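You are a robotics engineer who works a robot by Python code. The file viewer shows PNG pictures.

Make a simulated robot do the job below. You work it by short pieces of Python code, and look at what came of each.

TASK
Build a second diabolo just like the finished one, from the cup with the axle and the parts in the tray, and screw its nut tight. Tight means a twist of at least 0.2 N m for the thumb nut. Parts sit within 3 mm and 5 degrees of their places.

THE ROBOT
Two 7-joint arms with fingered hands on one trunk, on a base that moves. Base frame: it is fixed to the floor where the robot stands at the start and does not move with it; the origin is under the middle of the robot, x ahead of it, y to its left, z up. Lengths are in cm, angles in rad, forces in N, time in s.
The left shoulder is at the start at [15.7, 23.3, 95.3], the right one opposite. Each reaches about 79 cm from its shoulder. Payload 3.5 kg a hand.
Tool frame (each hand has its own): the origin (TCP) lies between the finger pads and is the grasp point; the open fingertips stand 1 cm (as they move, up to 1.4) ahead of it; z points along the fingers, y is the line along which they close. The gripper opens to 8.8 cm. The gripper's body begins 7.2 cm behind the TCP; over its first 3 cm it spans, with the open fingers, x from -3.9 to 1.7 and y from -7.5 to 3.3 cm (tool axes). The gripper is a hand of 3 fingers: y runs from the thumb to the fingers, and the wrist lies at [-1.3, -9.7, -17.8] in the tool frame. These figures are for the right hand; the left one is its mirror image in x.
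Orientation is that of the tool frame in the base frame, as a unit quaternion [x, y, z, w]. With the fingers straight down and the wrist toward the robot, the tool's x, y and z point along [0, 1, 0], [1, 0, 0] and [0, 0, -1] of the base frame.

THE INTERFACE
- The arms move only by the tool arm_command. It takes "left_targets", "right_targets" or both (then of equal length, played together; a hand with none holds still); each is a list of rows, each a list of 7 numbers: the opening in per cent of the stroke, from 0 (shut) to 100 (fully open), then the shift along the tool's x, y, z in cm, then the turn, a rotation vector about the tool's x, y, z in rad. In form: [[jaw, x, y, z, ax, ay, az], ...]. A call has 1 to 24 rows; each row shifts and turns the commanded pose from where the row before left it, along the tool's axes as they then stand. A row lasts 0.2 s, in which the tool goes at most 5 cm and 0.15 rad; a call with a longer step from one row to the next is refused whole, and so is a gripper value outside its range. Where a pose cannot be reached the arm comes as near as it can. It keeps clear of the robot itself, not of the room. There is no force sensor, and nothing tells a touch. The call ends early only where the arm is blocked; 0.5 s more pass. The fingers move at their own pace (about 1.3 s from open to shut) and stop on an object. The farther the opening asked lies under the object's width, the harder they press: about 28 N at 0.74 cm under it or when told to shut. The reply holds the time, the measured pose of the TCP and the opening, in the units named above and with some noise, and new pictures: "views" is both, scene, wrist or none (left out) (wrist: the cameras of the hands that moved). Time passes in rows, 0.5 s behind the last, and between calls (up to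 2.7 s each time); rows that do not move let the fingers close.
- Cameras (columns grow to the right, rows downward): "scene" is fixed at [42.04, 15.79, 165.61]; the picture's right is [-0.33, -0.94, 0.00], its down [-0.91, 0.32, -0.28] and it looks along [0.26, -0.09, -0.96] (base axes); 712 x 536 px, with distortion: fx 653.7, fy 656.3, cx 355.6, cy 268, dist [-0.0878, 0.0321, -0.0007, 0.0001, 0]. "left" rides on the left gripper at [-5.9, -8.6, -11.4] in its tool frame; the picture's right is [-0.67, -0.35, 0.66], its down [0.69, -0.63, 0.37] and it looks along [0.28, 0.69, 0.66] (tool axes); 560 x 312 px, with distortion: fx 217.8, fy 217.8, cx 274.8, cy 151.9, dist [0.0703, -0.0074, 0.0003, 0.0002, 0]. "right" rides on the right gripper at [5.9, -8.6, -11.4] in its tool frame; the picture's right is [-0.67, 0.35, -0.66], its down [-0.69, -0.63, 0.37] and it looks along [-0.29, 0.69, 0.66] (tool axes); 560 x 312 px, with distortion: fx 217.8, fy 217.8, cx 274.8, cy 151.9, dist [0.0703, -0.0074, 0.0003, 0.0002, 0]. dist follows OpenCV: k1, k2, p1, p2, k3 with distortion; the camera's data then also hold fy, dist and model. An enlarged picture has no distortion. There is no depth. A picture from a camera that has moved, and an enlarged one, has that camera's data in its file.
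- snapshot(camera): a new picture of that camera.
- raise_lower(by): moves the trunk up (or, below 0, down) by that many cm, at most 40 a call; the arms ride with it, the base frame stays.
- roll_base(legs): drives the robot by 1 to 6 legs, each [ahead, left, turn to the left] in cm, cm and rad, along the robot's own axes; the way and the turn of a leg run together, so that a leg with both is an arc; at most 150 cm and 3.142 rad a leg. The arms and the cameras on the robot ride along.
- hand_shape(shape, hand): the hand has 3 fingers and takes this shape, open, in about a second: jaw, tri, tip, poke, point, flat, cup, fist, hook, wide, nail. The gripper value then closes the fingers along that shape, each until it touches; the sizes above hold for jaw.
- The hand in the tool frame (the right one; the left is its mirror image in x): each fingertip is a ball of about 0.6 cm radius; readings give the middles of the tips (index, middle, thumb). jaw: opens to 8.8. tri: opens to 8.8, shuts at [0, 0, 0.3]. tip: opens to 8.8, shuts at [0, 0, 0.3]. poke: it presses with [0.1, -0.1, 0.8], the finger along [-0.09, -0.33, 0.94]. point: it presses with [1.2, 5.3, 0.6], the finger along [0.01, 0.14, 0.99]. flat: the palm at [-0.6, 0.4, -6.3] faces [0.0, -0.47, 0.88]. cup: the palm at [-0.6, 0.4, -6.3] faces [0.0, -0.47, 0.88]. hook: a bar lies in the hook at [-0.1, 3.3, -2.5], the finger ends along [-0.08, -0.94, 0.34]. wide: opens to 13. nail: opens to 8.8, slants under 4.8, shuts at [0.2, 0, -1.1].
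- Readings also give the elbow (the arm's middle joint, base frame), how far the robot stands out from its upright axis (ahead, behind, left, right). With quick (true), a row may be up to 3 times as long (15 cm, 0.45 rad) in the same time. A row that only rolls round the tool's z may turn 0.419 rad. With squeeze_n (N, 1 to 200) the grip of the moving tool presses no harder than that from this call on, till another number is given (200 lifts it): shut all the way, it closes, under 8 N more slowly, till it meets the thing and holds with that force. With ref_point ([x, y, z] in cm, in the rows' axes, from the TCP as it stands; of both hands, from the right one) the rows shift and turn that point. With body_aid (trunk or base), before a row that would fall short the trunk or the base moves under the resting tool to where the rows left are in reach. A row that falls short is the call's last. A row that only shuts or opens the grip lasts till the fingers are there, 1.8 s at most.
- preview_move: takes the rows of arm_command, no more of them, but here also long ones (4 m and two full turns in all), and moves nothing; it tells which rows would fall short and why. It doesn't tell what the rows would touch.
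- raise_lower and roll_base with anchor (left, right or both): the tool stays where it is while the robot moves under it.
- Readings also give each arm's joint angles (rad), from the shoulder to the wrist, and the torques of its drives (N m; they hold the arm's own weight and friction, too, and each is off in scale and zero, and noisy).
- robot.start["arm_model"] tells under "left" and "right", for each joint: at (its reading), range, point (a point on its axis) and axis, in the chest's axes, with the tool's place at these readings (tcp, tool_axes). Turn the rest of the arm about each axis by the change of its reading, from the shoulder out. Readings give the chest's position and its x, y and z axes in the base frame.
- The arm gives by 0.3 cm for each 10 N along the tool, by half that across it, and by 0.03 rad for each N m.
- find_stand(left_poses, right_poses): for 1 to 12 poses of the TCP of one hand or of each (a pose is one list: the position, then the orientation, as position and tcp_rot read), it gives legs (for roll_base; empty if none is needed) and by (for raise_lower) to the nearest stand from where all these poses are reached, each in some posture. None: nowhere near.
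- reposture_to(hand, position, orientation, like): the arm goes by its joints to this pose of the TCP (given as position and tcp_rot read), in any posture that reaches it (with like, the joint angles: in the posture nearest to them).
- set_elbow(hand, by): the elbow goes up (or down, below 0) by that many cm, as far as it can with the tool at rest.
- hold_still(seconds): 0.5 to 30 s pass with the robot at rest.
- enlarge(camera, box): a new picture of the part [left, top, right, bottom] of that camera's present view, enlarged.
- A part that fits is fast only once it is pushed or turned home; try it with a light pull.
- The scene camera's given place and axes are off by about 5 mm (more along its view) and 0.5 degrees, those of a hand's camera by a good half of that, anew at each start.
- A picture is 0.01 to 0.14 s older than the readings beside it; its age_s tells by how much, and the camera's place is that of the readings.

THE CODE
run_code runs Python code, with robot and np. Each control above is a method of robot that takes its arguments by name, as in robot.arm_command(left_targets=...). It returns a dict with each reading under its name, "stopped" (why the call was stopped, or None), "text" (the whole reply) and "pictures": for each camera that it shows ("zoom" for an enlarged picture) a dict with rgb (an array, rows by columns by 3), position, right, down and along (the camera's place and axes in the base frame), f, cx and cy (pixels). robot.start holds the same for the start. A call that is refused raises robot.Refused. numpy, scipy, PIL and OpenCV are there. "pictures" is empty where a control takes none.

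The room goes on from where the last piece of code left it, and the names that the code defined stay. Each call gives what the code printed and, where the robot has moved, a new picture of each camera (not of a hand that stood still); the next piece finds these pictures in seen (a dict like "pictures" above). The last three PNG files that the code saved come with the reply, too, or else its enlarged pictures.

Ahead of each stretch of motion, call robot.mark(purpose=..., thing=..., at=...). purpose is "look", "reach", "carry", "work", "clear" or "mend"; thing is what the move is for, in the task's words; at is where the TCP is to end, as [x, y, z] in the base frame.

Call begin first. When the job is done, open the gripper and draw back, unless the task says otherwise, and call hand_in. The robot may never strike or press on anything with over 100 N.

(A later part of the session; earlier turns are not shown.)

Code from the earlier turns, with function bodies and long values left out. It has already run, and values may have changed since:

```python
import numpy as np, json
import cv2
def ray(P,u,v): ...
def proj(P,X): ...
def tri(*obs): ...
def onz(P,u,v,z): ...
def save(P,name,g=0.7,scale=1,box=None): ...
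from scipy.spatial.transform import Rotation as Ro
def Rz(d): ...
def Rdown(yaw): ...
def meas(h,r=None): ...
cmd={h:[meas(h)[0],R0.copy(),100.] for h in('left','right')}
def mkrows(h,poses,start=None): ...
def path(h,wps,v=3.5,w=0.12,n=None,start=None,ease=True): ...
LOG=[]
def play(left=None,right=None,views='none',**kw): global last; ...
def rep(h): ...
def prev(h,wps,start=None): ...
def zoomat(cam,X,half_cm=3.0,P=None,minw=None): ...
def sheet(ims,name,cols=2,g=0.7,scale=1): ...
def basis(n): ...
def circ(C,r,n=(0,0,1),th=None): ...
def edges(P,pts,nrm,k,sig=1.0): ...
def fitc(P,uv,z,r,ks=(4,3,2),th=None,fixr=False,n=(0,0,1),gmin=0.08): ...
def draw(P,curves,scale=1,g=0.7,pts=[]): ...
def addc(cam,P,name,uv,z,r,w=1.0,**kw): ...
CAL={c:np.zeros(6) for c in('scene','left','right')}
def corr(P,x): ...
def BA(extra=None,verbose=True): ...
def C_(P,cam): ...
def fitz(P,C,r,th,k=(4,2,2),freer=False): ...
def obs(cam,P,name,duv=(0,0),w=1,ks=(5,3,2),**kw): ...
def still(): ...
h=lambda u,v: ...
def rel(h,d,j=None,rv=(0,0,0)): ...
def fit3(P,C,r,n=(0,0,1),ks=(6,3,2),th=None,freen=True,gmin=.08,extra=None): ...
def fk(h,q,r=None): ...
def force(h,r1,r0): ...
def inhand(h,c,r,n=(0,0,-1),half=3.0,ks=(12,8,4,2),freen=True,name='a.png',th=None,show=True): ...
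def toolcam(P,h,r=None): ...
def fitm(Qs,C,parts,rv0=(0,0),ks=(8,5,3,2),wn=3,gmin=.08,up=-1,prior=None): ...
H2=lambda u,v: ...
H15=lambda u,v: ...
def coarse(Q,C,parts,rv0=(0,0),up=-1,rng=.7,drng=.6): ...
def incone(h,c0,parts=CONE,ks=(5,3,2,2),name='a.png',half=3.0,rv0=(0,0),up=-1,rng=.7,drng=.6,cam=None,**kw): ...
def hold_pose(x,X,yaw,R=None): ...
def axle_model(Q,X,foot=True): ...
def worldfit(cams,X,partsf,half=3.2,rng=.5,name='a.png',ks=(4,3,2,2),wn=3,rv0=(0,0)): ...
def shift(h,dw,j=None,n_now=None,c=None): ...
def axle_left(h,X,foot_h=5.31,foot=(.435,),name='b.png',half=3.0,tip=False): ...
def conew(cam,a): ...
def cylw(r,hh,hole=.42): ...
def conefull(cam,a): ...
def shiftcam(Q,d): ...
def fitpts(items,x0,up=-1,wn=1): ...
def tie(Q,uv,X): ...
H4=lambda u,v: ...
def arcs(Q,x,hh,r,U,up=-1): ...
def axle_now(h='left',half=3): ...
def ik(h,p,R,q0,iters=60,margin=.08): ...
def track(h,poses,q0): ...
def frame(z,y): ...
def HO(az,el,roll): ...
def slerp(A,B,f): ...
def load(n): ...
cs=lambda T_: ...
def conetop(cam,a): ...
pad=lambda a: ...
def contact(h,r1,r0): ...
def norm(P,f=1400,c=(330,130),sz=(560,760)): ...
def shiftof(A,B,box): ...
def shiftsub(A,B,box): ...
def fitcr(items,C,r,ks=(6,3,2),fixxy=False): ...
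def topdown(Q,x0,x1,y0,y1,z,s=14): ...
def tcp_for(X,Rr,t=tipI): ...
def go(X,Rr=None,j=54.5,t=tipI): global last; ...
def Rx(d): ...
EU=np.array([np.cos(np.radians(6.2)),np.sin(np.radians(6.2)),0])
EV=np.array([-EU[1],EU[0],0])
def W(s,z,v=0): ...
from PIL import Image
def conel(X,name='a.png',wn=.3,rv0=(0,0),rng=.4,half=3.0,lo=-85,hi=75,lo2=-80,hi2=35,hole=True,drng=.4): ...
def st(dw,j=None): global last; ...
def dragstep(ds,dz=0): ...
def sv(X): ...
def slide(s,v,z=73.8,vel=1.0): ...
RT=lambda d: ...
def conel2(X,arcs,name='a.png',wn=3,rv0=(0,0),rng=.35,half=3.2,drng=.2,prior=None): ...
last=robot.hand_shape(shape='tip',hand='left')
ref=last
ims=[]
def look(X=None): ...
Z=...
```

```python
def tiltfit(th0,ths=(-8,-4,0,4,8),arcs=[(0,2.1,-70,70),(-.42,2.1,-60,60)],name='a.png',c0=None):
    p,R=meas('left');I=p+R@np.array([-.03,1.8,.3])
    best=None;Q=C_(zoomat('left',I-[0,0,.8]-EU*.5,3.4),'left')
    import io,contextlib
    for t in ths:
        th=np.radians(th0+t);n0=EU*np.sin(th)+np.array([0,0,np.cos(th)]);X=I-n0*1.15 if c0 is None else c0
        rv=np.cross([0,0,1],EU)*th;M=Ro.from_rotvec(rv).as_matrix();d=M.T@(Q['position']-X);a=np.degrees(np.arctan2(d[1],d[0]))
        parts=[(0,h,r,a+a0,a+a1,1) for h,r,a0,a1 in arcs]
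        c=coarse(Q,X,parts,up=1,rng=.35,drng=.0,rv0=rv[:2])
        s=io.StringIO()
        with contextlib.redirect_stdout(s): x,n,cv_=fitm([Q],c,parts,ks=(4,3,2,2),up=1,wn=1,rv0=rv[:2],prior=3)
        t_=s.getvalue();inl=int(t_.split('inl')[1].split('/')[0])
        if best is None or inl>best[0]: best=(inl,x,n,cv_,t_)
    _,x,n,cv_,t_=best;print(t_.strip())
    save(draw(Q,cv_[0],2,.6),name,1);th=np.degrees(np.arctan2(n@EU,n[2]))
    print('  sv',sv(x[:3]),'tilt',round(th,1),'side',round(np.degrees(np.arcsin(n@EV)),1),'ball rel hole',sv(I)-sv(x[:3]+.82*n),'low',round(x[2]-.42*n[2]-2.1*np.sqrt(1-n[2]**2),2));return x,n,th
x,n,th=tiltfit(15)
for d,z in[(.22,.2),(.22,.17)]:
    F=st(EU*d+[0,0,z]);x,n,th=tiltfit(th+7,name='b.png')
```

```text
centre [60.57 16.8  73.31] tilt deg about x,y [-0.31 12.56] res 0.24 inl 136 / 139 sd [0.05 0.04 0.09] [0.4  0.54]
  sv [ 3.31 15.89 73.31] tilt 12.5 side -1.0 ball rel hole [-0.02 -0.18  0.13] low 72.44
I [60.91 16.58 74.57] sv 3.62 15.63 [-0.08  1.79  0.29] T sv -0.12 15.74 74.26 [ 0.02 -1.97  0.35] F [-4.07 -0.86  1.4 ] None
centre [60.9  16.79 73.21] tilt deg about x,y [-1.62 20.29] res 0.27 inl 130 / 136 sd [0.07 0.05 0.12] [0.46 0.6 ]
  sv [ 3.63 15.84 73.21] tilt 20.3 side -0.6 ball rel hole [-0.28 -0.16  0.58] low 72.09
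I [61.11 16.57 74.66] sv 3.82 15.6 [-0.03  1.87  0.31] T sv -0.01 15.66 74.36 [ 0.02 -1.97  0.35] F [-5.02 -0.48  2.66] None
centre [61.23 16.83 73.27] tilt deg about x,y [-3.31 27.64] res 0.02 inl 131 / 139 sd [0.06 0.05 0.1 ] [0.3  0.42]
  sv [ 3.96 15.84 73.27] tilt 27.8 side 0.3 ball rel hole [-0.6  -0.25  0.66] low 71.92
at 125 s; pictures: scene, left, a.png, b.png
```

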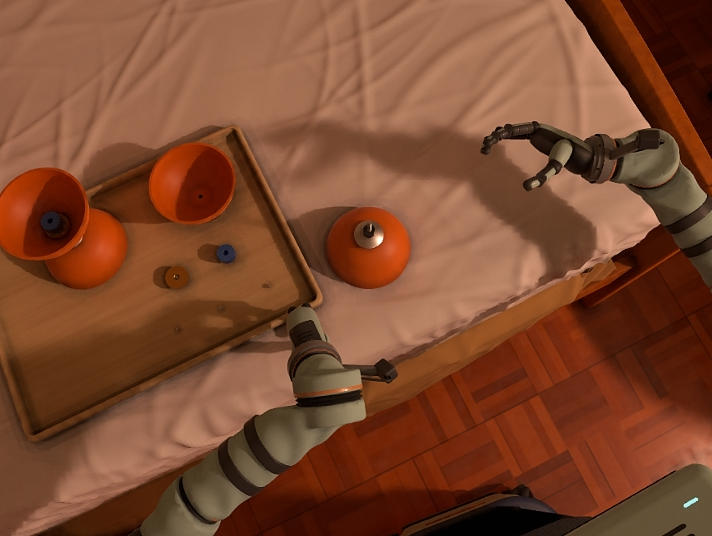

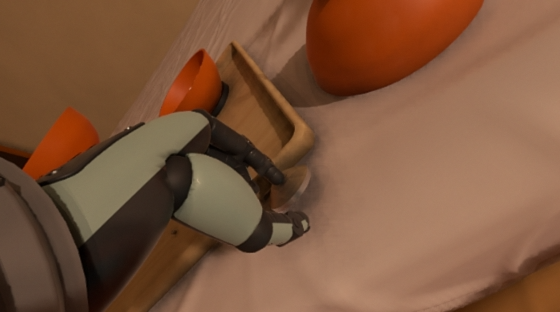

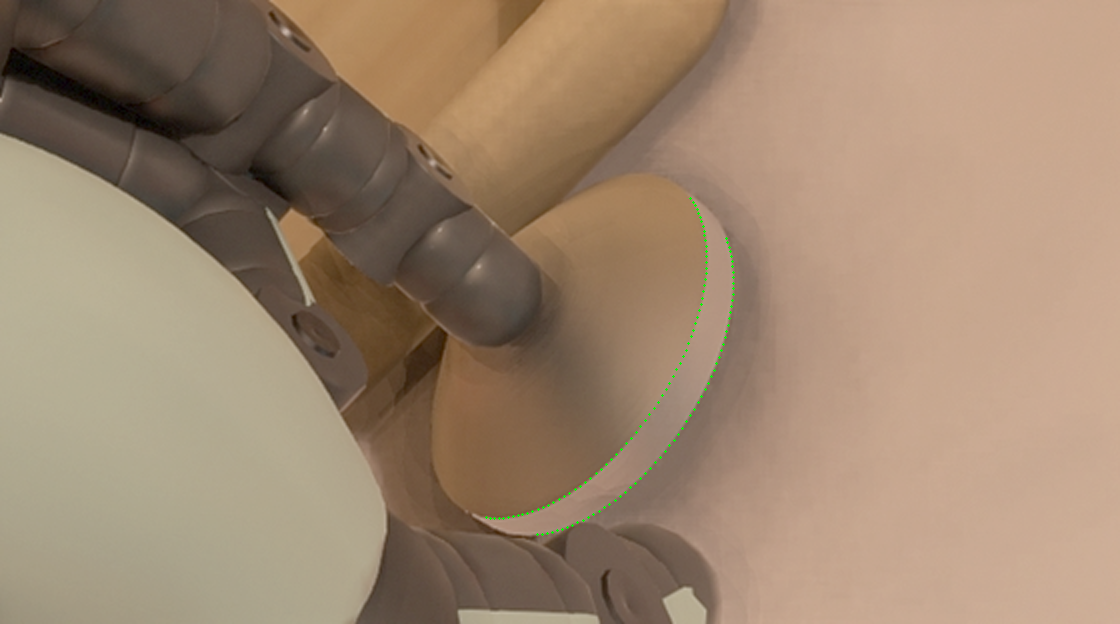

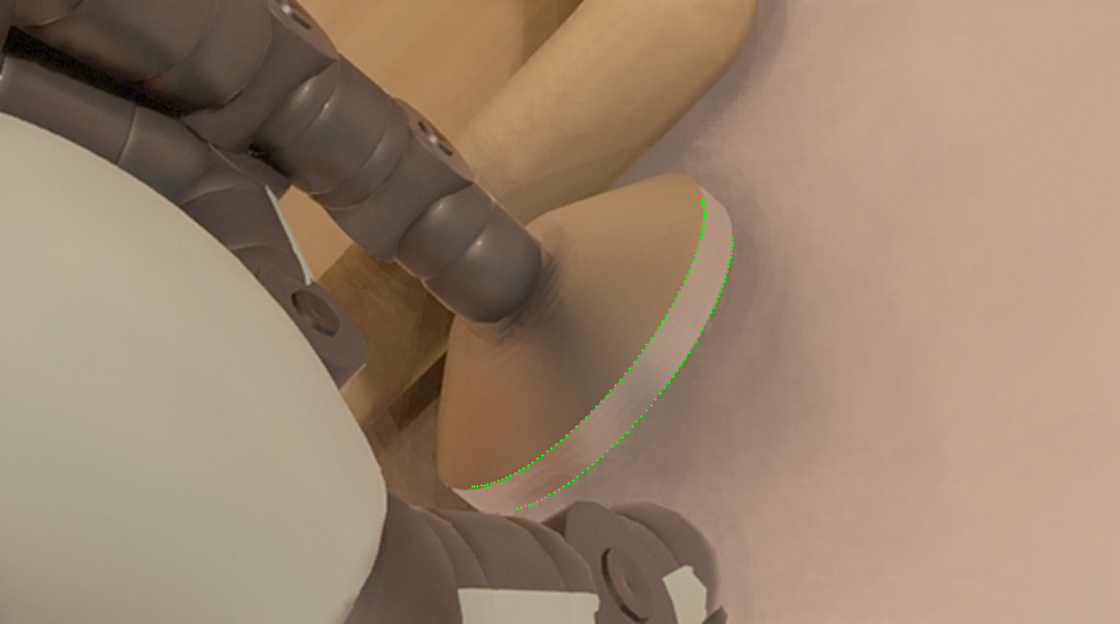

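```python
def arc(ds,dz,tilt,j,sq=None):
    global last
    p,R,j0=cmd['left'];t0=np.array([0,.6+.044*j0,.3]);t1=np.array([0,.6+.044*j,.3])
    X=p+R@t0+EU*ds+[0,0,dz];R2=RT(tilt);ps=(X-R2@t1,R2,j)
    kw={} if sq is None else dict(squeeze_n=sq)
    last=robot.arm_command(left_targets=mkrows('left',[ps]),**kw);LOG.append(last);cmd['left']=list(ps)
    p,R=meas('left');F=force('left',last,ref)[0];tp=np.array(last['left_fingertips'])
    print('I',sv(p+R@tp[0]),tp[0],'T',sv(p+R@tp[2]),tp[2],'gap',last['left_finger_gap'],'F',F,last['stopped']);return F
arc(.25,.12,9,24.5);Z=look(W(3.5,74,15.8));save(Z,'b.png',.6,2)
```

```text
I [ 4.15 15.61 74.6 ] [-0.05  1.62  0.37] T [ 0.95 15.64 74.19] [-0.03 -1.61  0.27] gap 1.93 F [ 0.63  0.37 -1.36] None
at 126 s; pictures: scene, left, b.png
```

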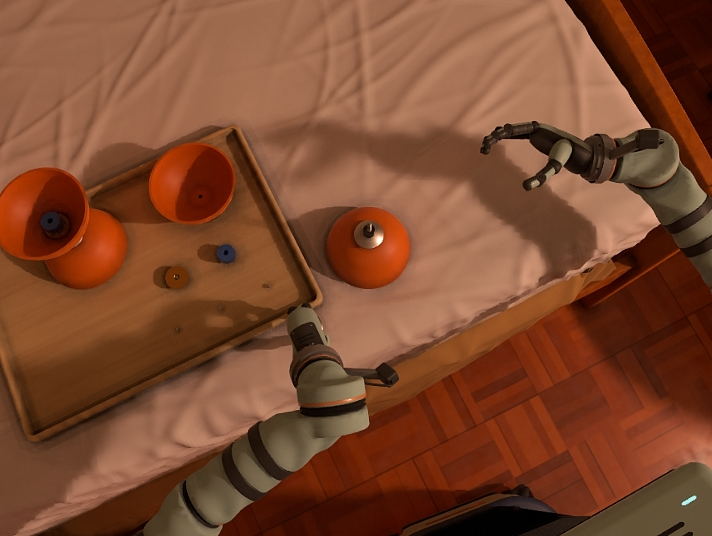

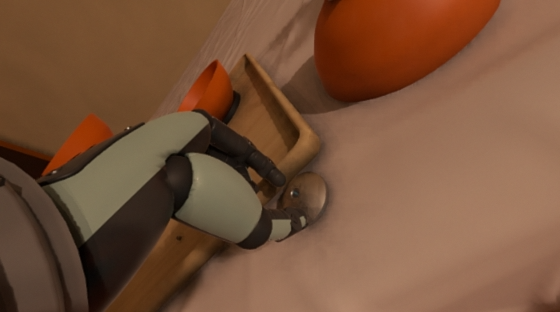

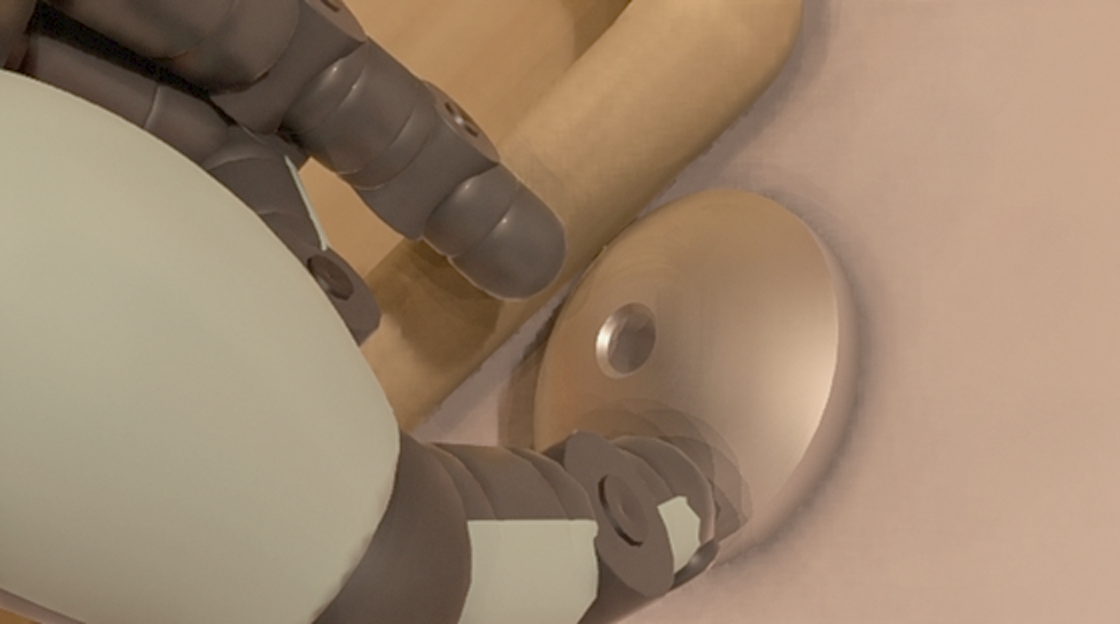

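```python
Q=C_(Z,'left');Hh=sv(onz(Q,626/2,340/2,73.57));print(Hh)
print([sv(onz(Q,u/2,v/2,72.8)) for u,v in[(450,395),(700,160)]])
p,R=meas('left');I=sv(p+R@np.array([-.03,.6+.044*24.5,.35]));print(I)
def arcv(ds,dv,dz,tilt,j,sq=None,n=1):
    global last
    p,R,j0=cmd['left'];t0=np.array([0,.6+.044*j0,.3]);t1=np.array([0,.6+.044*j,.3])
    X=p+R@t0+EU*ds+EV*dv+[0,0,dz];R2=RT(tilt);ps=(X-R2@t1,R2,j)
    kw={} if sq is None else dict(squeeze_n=sq)
    last=robot.arm_command(left_targets=mkrows('left',path('left',[ps],n=n,ease=False)),**kw);LOG.append(last);cmd['left']=list(ps)
    p,R=meas('left');F=force('left',last,ref)[0];tp=np.array(last['left_fingertips'])
    print('I',sv(p+R@tp[0]),tp[0],'T',sv(p+R@tp[2]),tp[2],'gap',last['left_finger_gap'],'F',F,last['stopped']);return F
arcv(Hh[0]-.22-I[0],Hh[1]-.05-I[1],74.35-I[2],4,19.3,n=2)
ref=last
Z=look(W(3,73.5,15.8));save(Z,'b.png',.6,2)
```

```text
[ 3.43 15.41 73.57]
[array([ 5.48, 18.39, 72.8 ]), array([ 5.48, 13.95, 72.8 ])]
[ 4.21 15.63 74.62]
I [ 3.16 15.35 74.48] [-0.08  1.17  0.28] T [ 0.82 15.45 74.39] [ 0.01 -1.17  0.2 ] gap 1.62 F [ 0.43  0.35 -1.34] None
at 126 s; pictures: scene, left, b.png
```

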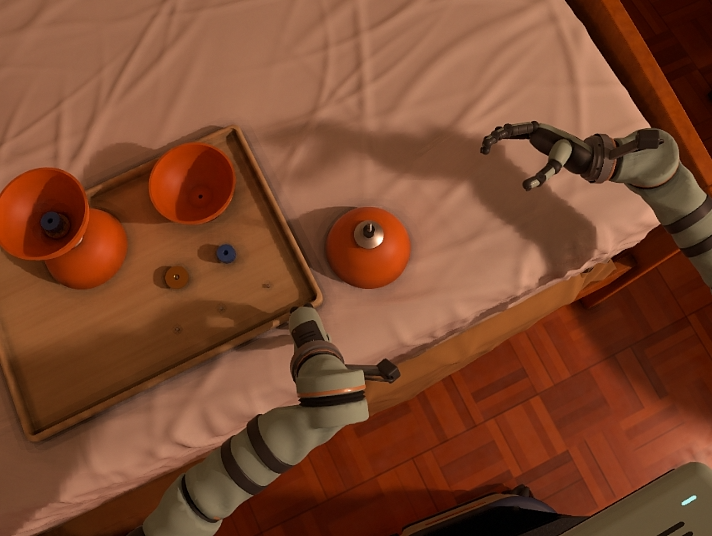

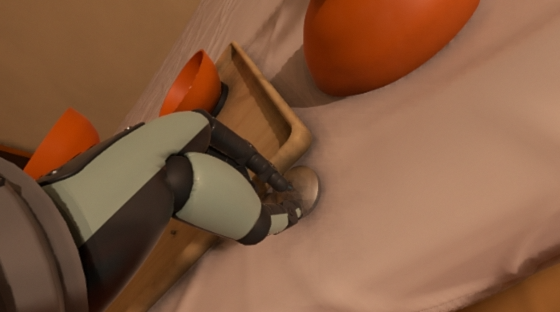

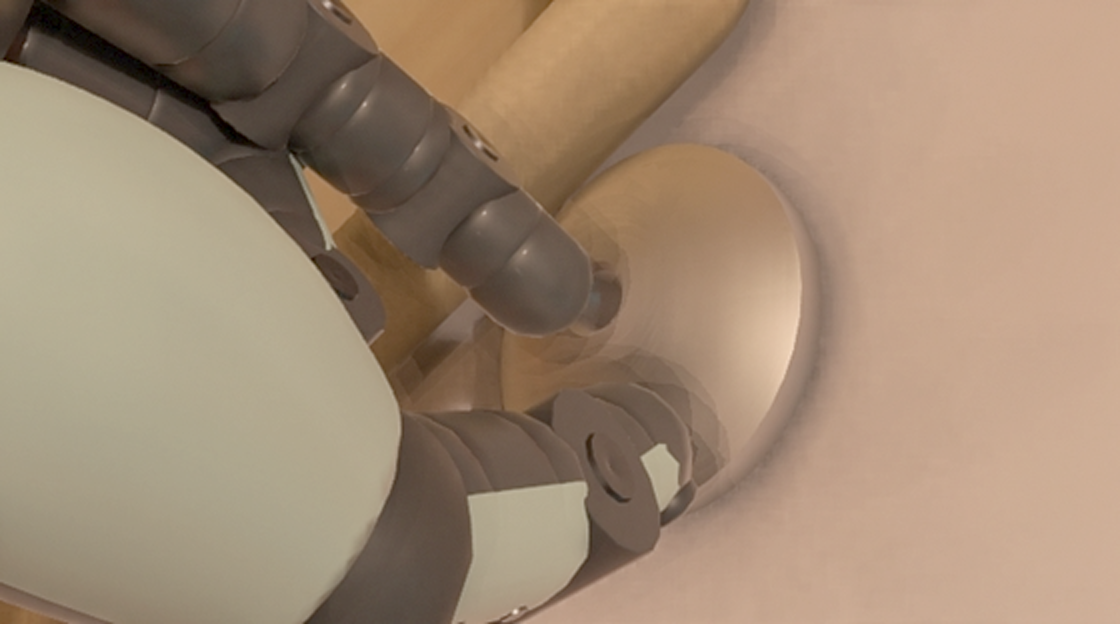

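```python
def onx(T,u,v,x=0):
    o,d=ray(T,u,v);return o+d*(x-o[0])/d[0]
p,R=meas('left')
Z=zoomat('left',p+R@np.array([0,0,.3]),2.0);T=toolcam(C_(Z,'left'),'left')
im=draw(T,[],2,.55)
for y,c in[(1.45,(0,255,0)),(-1.45,(0,255,0)),(1.17,(0,255,255)),(-1.17,(0,255,255))]:
    X=np.array([0,y,.15]);u,v=proj(T,X);dd=(X-T['position'])@T['along']
    cv2.circle(im,(int(u*2),int(v*2)),int(2*.55*T['f']/dd),c,1)
save(im,'a.png',1)
for i in range(3):
    r=robot.snapshot(camera='left');print({k:v for k,v in r.items() if 'finger' in k})
print([(l['left_finger_gap'],l['left_fingertips'][0],l['left_fingertips'][2]) for l in LOG[-6:]])
```

```text
{}
{}
{}
[(2.64, [-0.08, 1.79, 0.29], [0.02, -1.97, 0.35]), (2.61, [-0.08, 1.79, 0.29], [0.02, -1.97, 0.35]), (2.61, [-0.08, 1.79, 0.29], [0.02, -1.97, 0.35]), (2.61, [-0.03, 1.87, 0.31], [0.02, -1.97, 0.35]), (1.93, [-0.05, 1.62, 0.37], [-0.03, -1.61, 0.27]), (1.62, [-0.08, 1.17, 0.28], [0.01, -1.17, 0.2])]
at 126 s; pictures: a.png
```

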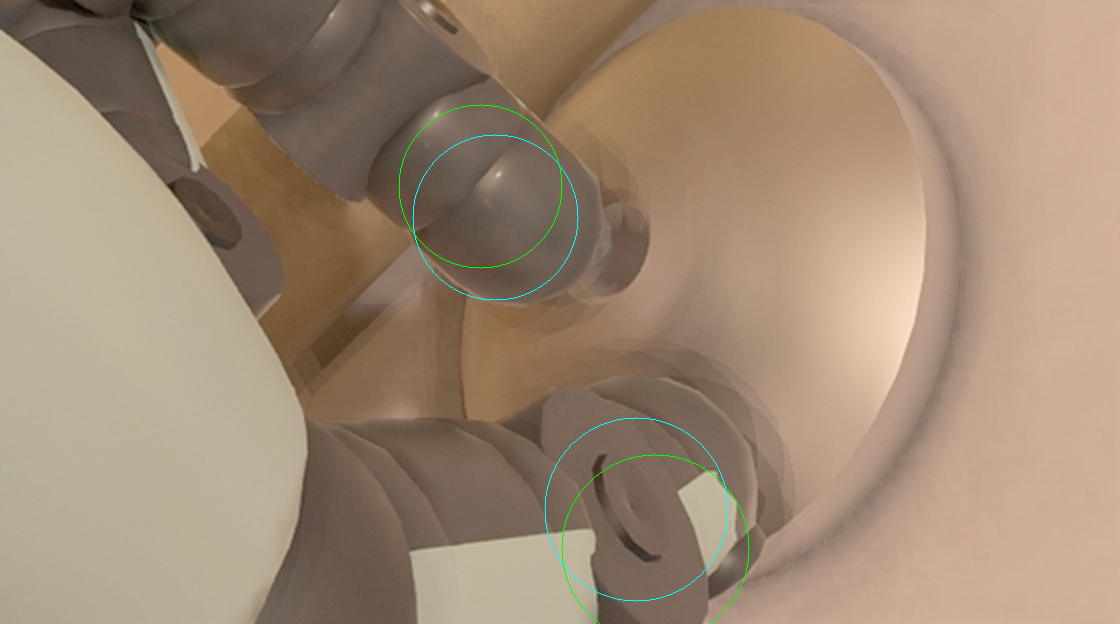

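```python
def tipsview(name='a.png'):
    p,R=meas('left');Z=zoomat('left',p+R@np.array([0,0,.3]),2.6);T=toolcam(C_(Z,'left'),'left')
    im=draw(T,[],2,.55)
    for k in (0,2):
        X=np.array(last['left_fingertips'][k]);u,v=proj(T,X);dd=(X-T['position'])@T['along']
        cv2.circle(im,(int(u*2),int(v*2)),int(2*.58*T['f']/dd),(0,255,255),1)
    save(im,name,1);return T
st(EU*(-0.25),23.5)
T=tipsview()
```

```text
I [60.63 16.44 74.47] sv 3.33 15.52 [-0.01  1.58  0.23] T sv 0.1 15.51 74.28 [-0.03 -1.66  0.19] F [ 0.19 -0.05  0.45] None
at 127 s; pictures: scene, left, a.png
```

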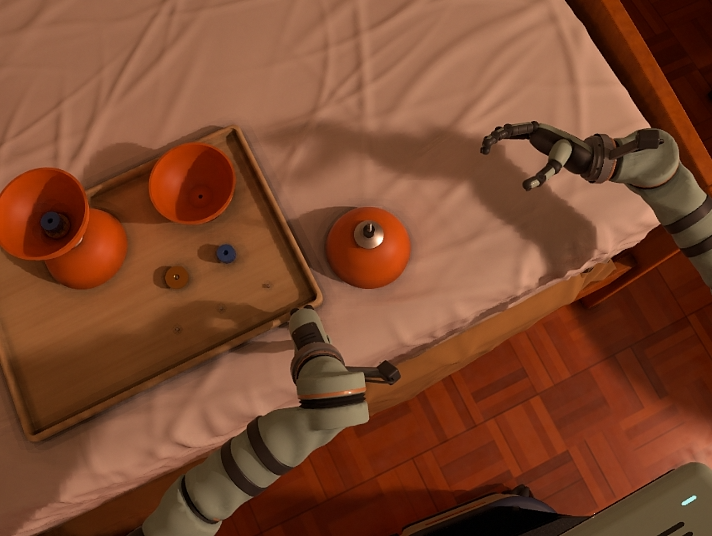

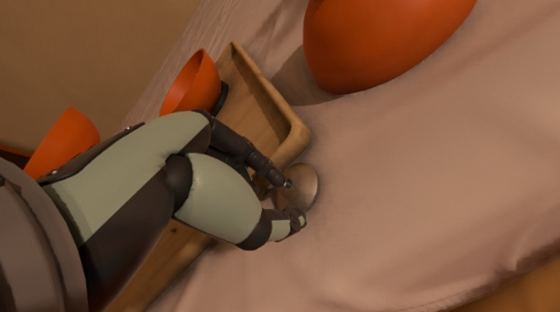

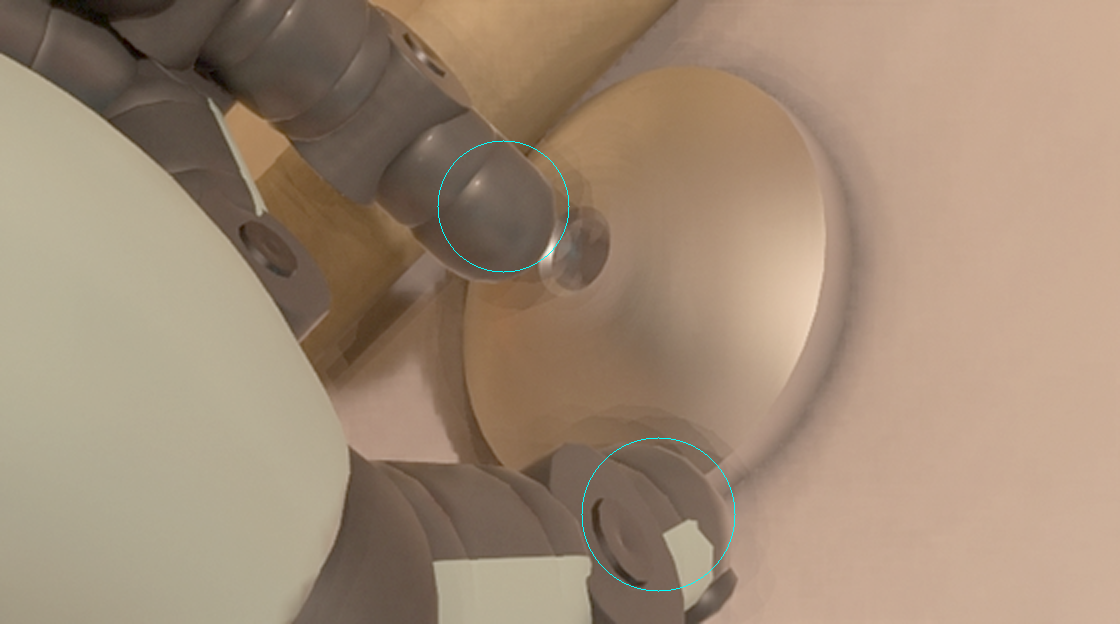

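```python
p,R=meas('left')
o,d=ray(T,575/2,249/2);o=p+R@o;d=R@d;Hh=sv(o+d*(73.55-o[2])/d[2]);print('hole',Hh)
b=onx(T,490/2,217/2,0.0);print('ball tool',b,sv(p+R@b))
st(EU*(Hh[0]-.22-sv(p+R@b)[0])+EV*(Hh[1]-sv(p+R@b)[1])+[0,0,-.35])
ref=last
for i in range(6):
    F=st([0,0,-0.2 if i<1 else -0.12])
    if F[2]>2.5: break
T=tipsview()
```

```text
hole [ 3.24 15.53 73.55]
ball tool [ 0.    1.35 -0.07] [ 3.08 15.53 74.76]
I [60.5  16.39 74.19] sv 3.2 15.48 [-0.01  1.58  0.23] T sv -0.04 15.47 74.0 [-0.03 -1.66  0.19] F [-0.73  0.21  1.  ] None
I [60.48 16.52 74.06] sv 3.19 15.61 [-0.01  1.58  0.23] T sv -0.04 15.61 73.87 [-0.03 -1.66  0.19] F [ 0.72 -0.17  0.9 ] None
I [60.49 16.52 74.05] sv 3.2 15.61 [-0.01  1.58  0.23] T sv -0.03 15.6 73.85 [-0.03 -1.66  0.19] F [-0.02  0.09  4.44] None
at 128 s; pictures: scene, left, a.png
```

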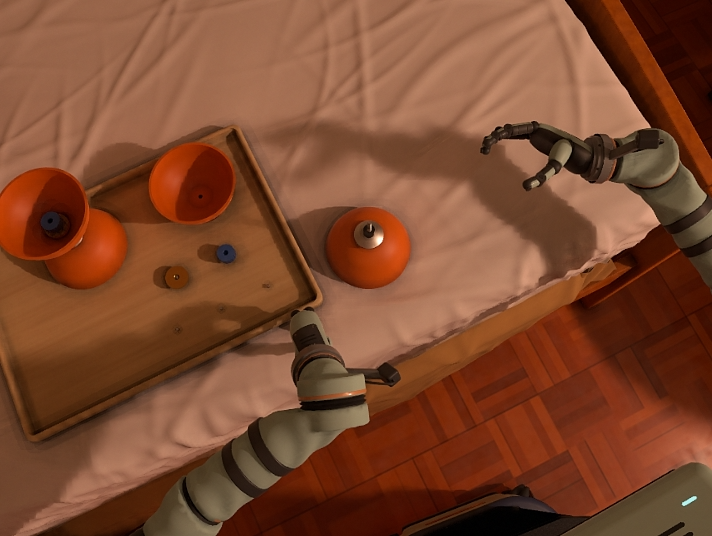

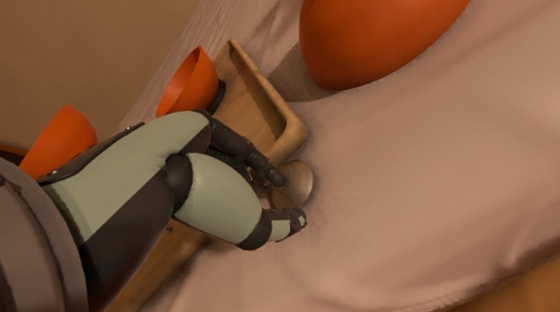

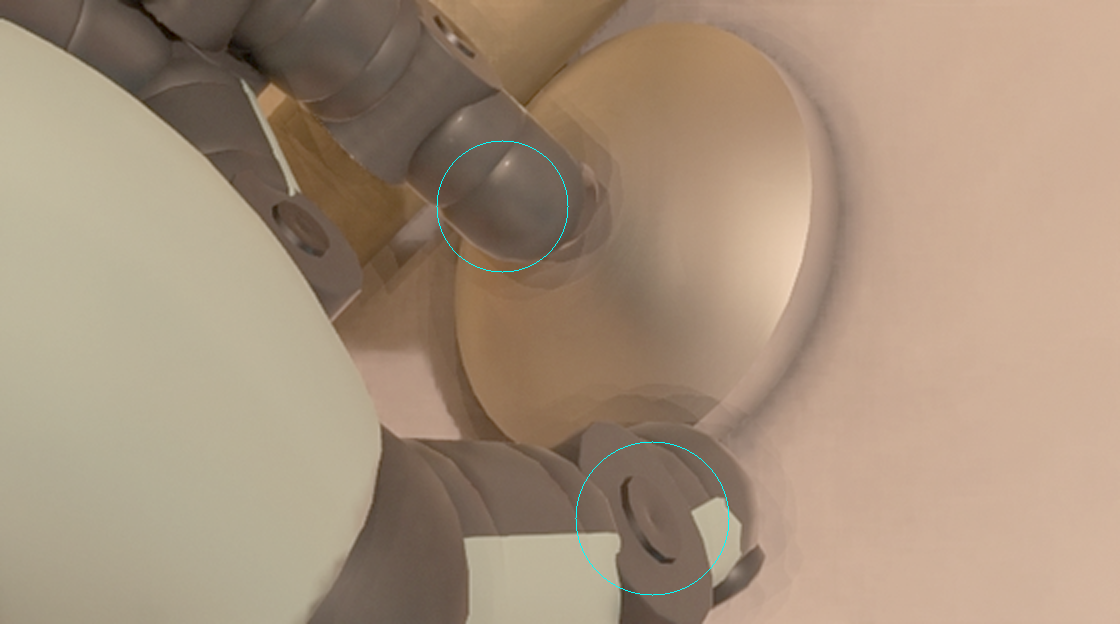

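```python
st(EU*(-0.22)+EV*(-.05)+[0,0,0.1])
for i in range(5):
    F=st([0,0,-0.13])
    if F[2]>3: break
T=tipsview()
```

```text
I [60.6  16.46 74.03] sv 3.3 15.55 [0.02 1.82 0.27] T sv -0.17 15.51 73.83 [-0.03 -1.66  0.19] F [2.37 0.17 3.24] None
I [60.51 16.43 73.97] sv 3.2 15.53 [0.04 1.7  0.33] T sv -0.16 15.46 73.86 [-0.03 -1.66  0.19] F [1.91 0.2  6.55] None
at 129 s; pictures: scene, a.png
```

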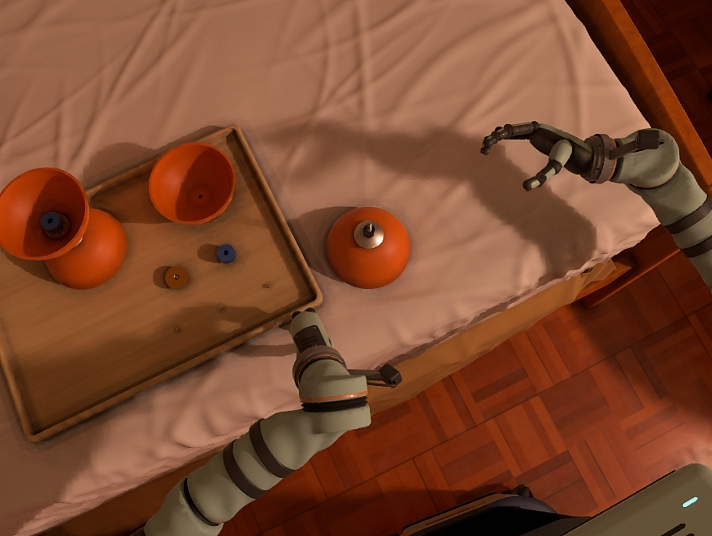

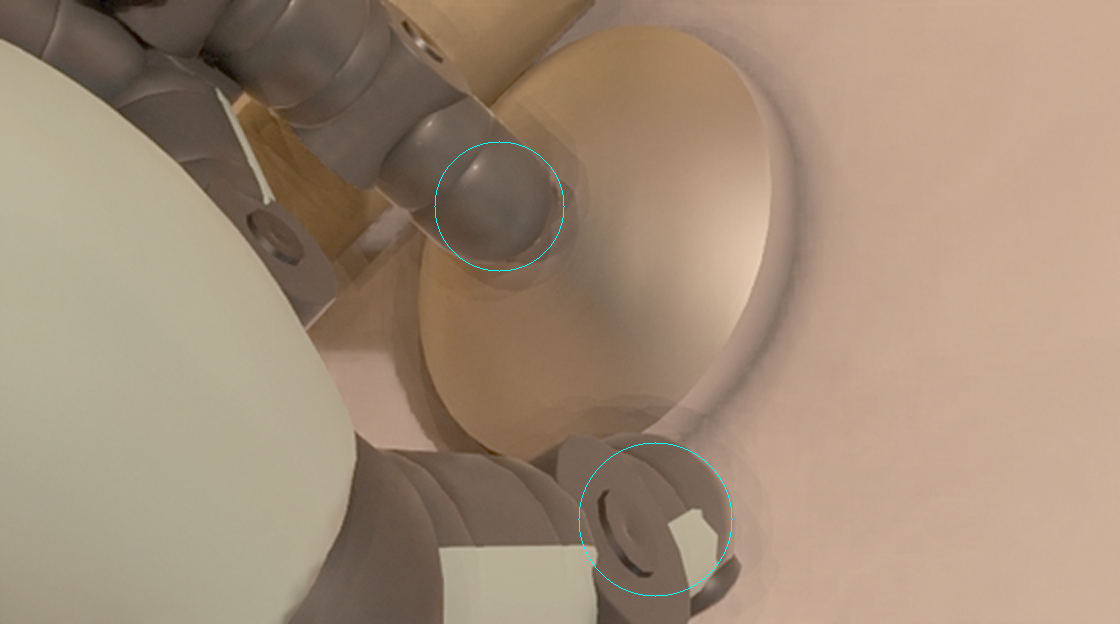

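```python
st([0,0,0.42]);st(EU*(-0.14))
T=tipsview('b.png');ref=last
for i in range(7):
    F=st([0,0,-0.25 if i<1 else -0.13])
    if F[2]>3: break
T=tipsview()
```

```text
I [60.14 16.41 73.99] sv 2.83 15.54 [-0.06  1.43  0.37] T sv -0.26 15.57 73.96 [-0.03 -1.66  0.19] F [ 0.77 -0.35 -0.68] None
I [60.3  16.62 73.98] sv 3.01 15.73 [0.08 1.57 0.4 ] T sv -0.22 15.63 73.97 [-0.03 -1.66  0.19] F [ 0.7  -0.32 -0.4 ] None
I [60.08 16.56 73.96] sv 2.79 15.7 [0.08 1.57 0.4 ] T sv -0.45 15.6 73.95 [-0.03 -1.66  0.19] F [-0.79  1.04  4.05] None
at 131 s; pictures: scene, b.png, a.png
```

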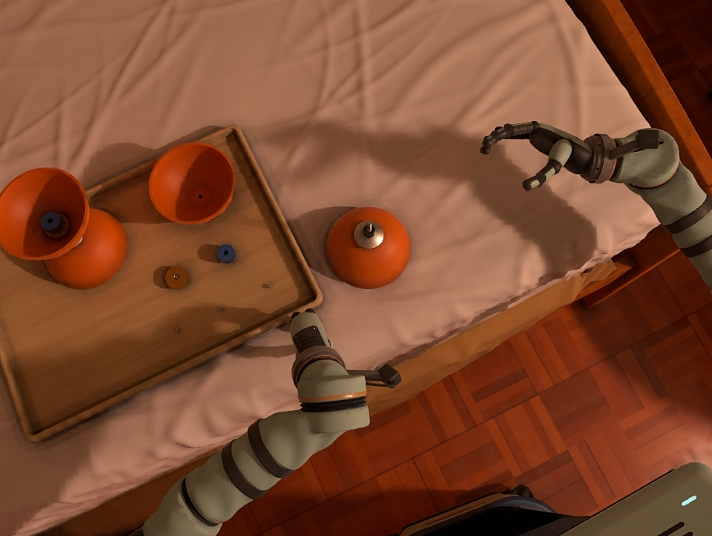

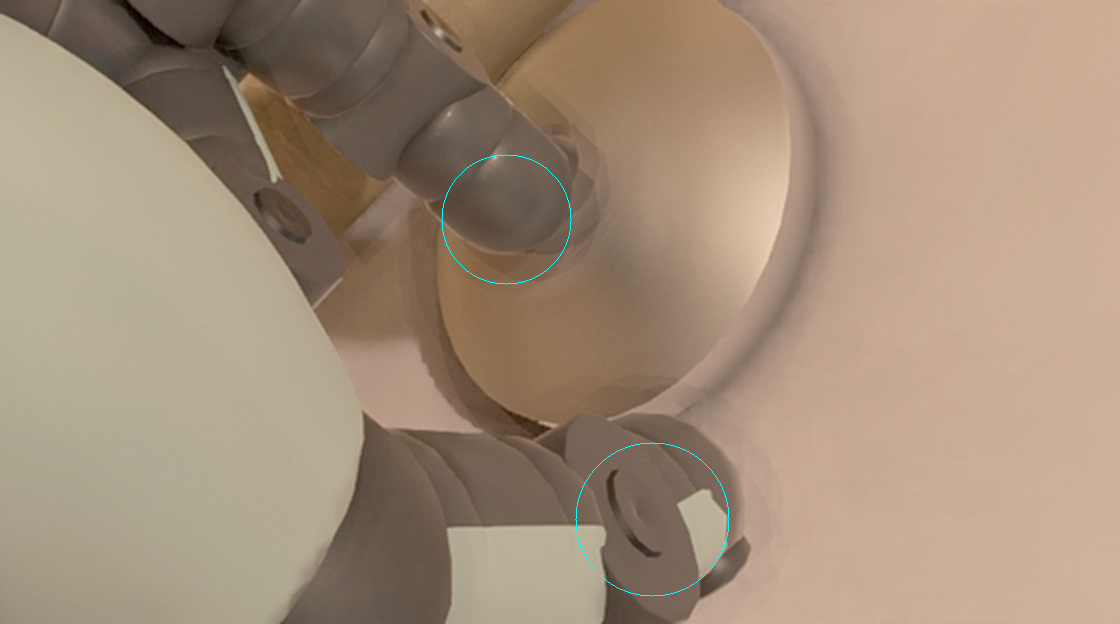

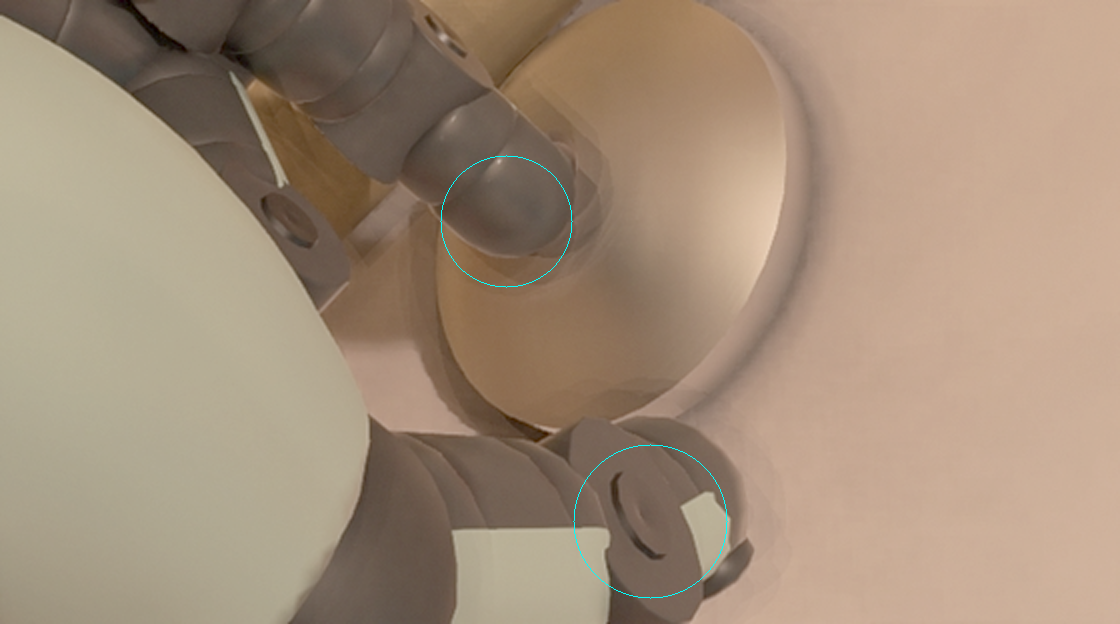

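```python
st([0,0,0.33]);st(EU*0.15+EV*(-.27))
T=tipsview('b.png');ref=last
for i in range(7):
    F=st([0,0,-0.2 if i<1 else -0.12])
    if F[2]>2.5: break
T=tipsview()
```

```text
I [60.16 16.34 74.14] sv 2.84 15.47 [0.08 1.57 0.4 ] T sv -0.39 15.37 74.13 [-0.03 -1.66  0.19] F [-0.99  0.16  0.88] None
I [60.31 16.25 74.13] sv 2.98 15.37 [0.08 1.57 0.4 ] T sv -0.25 15.26 74.12 [-0.03 -1.66  0.19] F [ 0.65 -0.17 -0.93] None
I [60.22 16.12 74.08] sv 2.89 15.24 [0.02 1.45 0.42] T sv -0.23 15.2 74.1 [-0.03 -1.66  0.19] F [-2.35  1.56  4.17] None
at 133 s; pictures: scene, left, b.png, a.png
```

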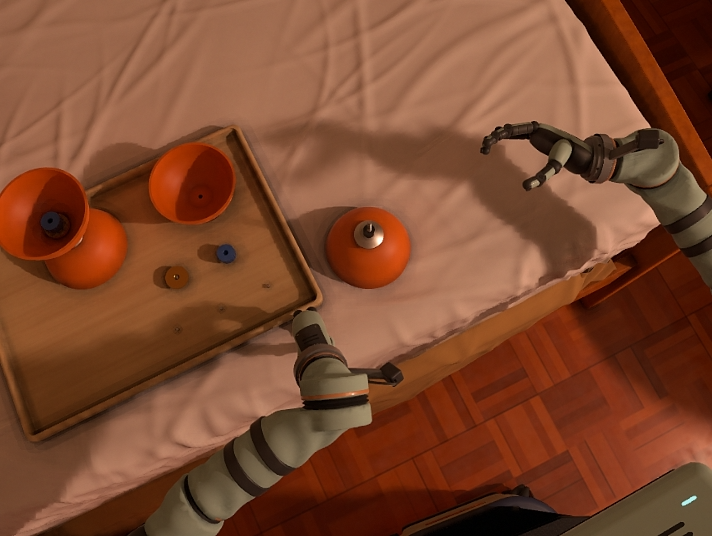

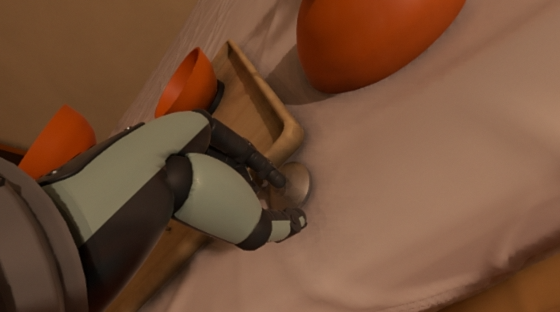

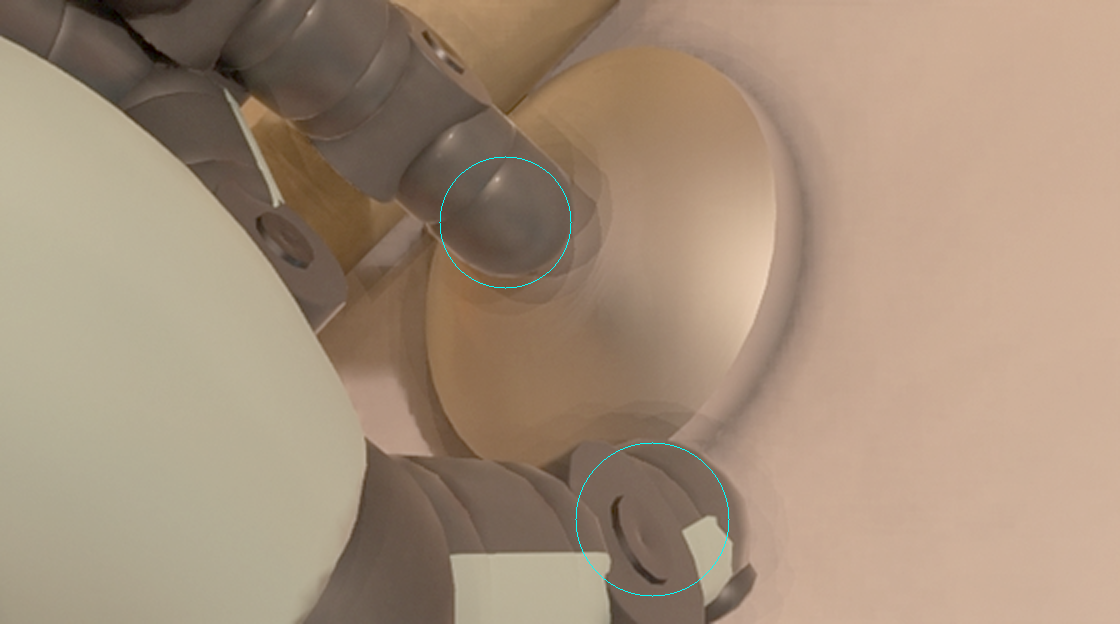

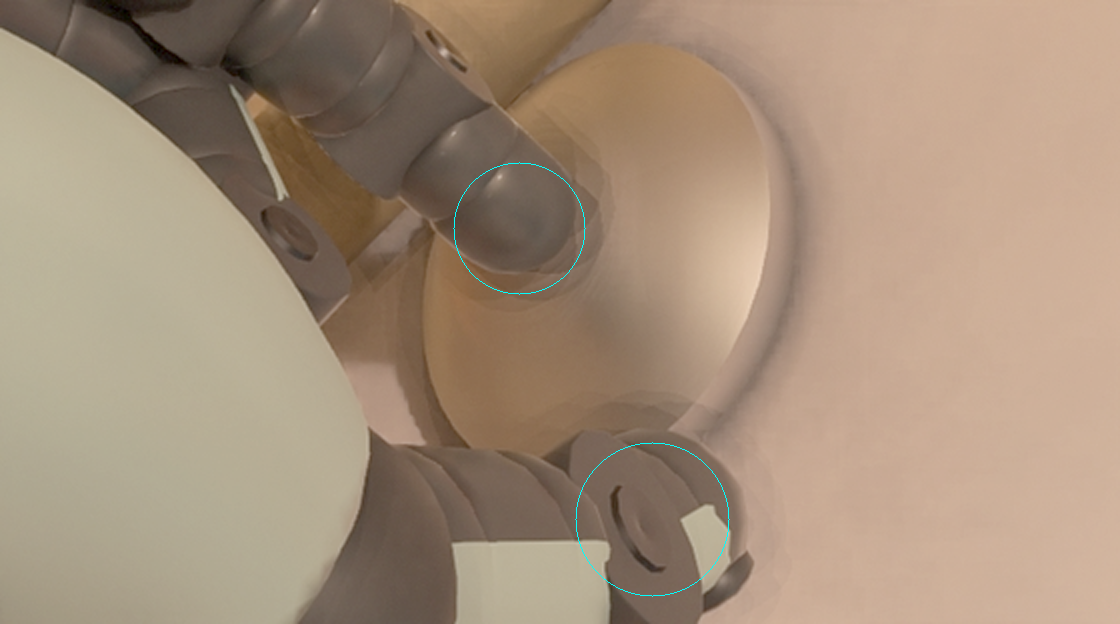

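```python
import glob,os
fs=sorted(glob.glob('pics/*zoom*'))
for nme in ['575_zoom','580_zoom','583_zoom']:
    P=load(nme);T=toolcam(P,'left');print(T['position'],T['right'],T['along'],P['f'],P['cx'],P['cy'])
MOUNT={'left':(np.array([-5.9,-8.6,-11.4]),np.array([[-.67,-.35,.66],[.69,-.63,.37],[.28,.69,.66]])),'right':(np.array([5.9,-8.6,-11.4]),np.array([[-.67,.35,-.66],[-.69,-.63,.37],[-.29,.69,.66]]))}
acc={h:[] for h in MOUNT}
for r in LOG:
    for h,P in r['pictures'].items():
        if h in acc:
            T=toolcam(P,h,r);acc[h].append(np.r_[T['position'],T['right'],T['down'],T['along']])
print({h:len(a) for h,a in acc.items()})
r=robot.snapshot(camera='left');print(r.keys())
print(np.array(robot.start['pictures']['left']['position']))
for h in MOUNT:
    T=toolcam(robot.start['pictures'][h],h,robot.start);print(h,np.round(T['position'],3).tolist(),np.round([T['right'],T['down'],T['along']],4).tolist())
T=toolcam(r['pictures']['left'],'left');print(np.round(T['position'],3).tolist(),np.round([T['right'],T['down'],T['along']],4).tolist())
r=robot.snapshot(camera='left');T=toolcam(r['pictures']['left'],'left');print(np.round(T['position'],3).tolist(),np.round([T['right'],T['down'],T['along']],4).tolist())
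print(CAL)
```

```text
[ -5.65  -8.74 -11.2 ] [-0.67 -0.35  0.66] [0.29 0.69 0.66] 923.5 239.7 -25.2
[ -5.87  -8.73 -11.44] [-0.67 -0.35  0.66] [0.28 0.69 0.66] 937.7 238.9 -17.4
[ -5.97  -8.61 -11.34] [-0.67 -0.35  0.66] [0.29 0.7  0.66] 923.5 239.7 -18.8
{'left': 1, 'right': 0}
dict_keys(['stopped', 'text', 'taken', 'pictures'])
[ 35.55  21.92 115.22]
left [-5.996, -8.536, -11.439] [[-0.6709, -0.3454, 0.6562], [0.6838, -0.6305, 0.3672], [0.2868, 0.6951, 0.6591]]
right [5.792, -8.683, -11.59] [[-0.6689, 0.3494, -0.6562], [-0.6868, -0.628, 0.3657], [-0.2844, 0.6953, 0.66]]
[-5.966, -8.608, -11.344] [[-0.6699, -0.3454, 0.6571], [0.6844, -0.6301, 0.3666], [0.2875, 0.6955, 0.6585]]
[-5.966, -8.608, -11.344] [[-0.6699, -0.3454, 0.6571], [0.6844, -0.6301, 0.3666], [0.2875, 0.6955, 0.6585]]
{'scene': array([ 0.22,  0.21, -0.9 , -0.  , -0.  ,  0.  ]), 'left': array([-0.06, -0.31,  0.29, -0.  , -0.  , -0.  ]), 'right': array([ 0.27,  0.09,  0.21, -0.  ,  0.  , -0.  ])}
at 133 s; pictures: none, as the robot has not moved
```

```python
AX={'left':np.array([[-0.6704,-0.3454,0.6567],[0.6841,-0.6303,0.3669],[0.2871,0.6953,0.6588]]),'right':np.array([[-0.6700,0.3470,-0.6565],[-0.6850,-0.6295,0.3665],[-0.2860,0.6953,0.6593]])}
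def fixT(P,h):
    Q={k:v for k,v in P.items() if not str(k).startswith('_sm')};Q.update(position=MOUNT[h][0].copy(),right=AX[h][0],down=AX[h][1],along=AX[h][2]);return C_(Q,h)
names=[f[5:-4] for f in fs if f.endswith('png')][-24:]
tiles=[]
for nme in names:
    P=load(nme);T=fixT(P,'left');u,v=proj(T,np.array([0,1.7,.5]));k=T['f']/14.5
    M=np.array([[1/k*90,0,110-u/k*90],[0,1/k*90,110-v/k*90]])
    im=cv2.warpAffine((255*(P['rgb']/255.)**.6).astype(np.uint8),M,(240,230),flags=cv2.INTER_CUBIC);cv2.putText(im,nme[:3],(5,20),0,.6,(0,255,0),2);tiles.append(im)
Image.fromarray(np.vstack([np.hstack(tiles[i:i+6]) for i in range(0,24,6)])).save('a.png')
```

```text
at 133 s; pictures: a.png
```

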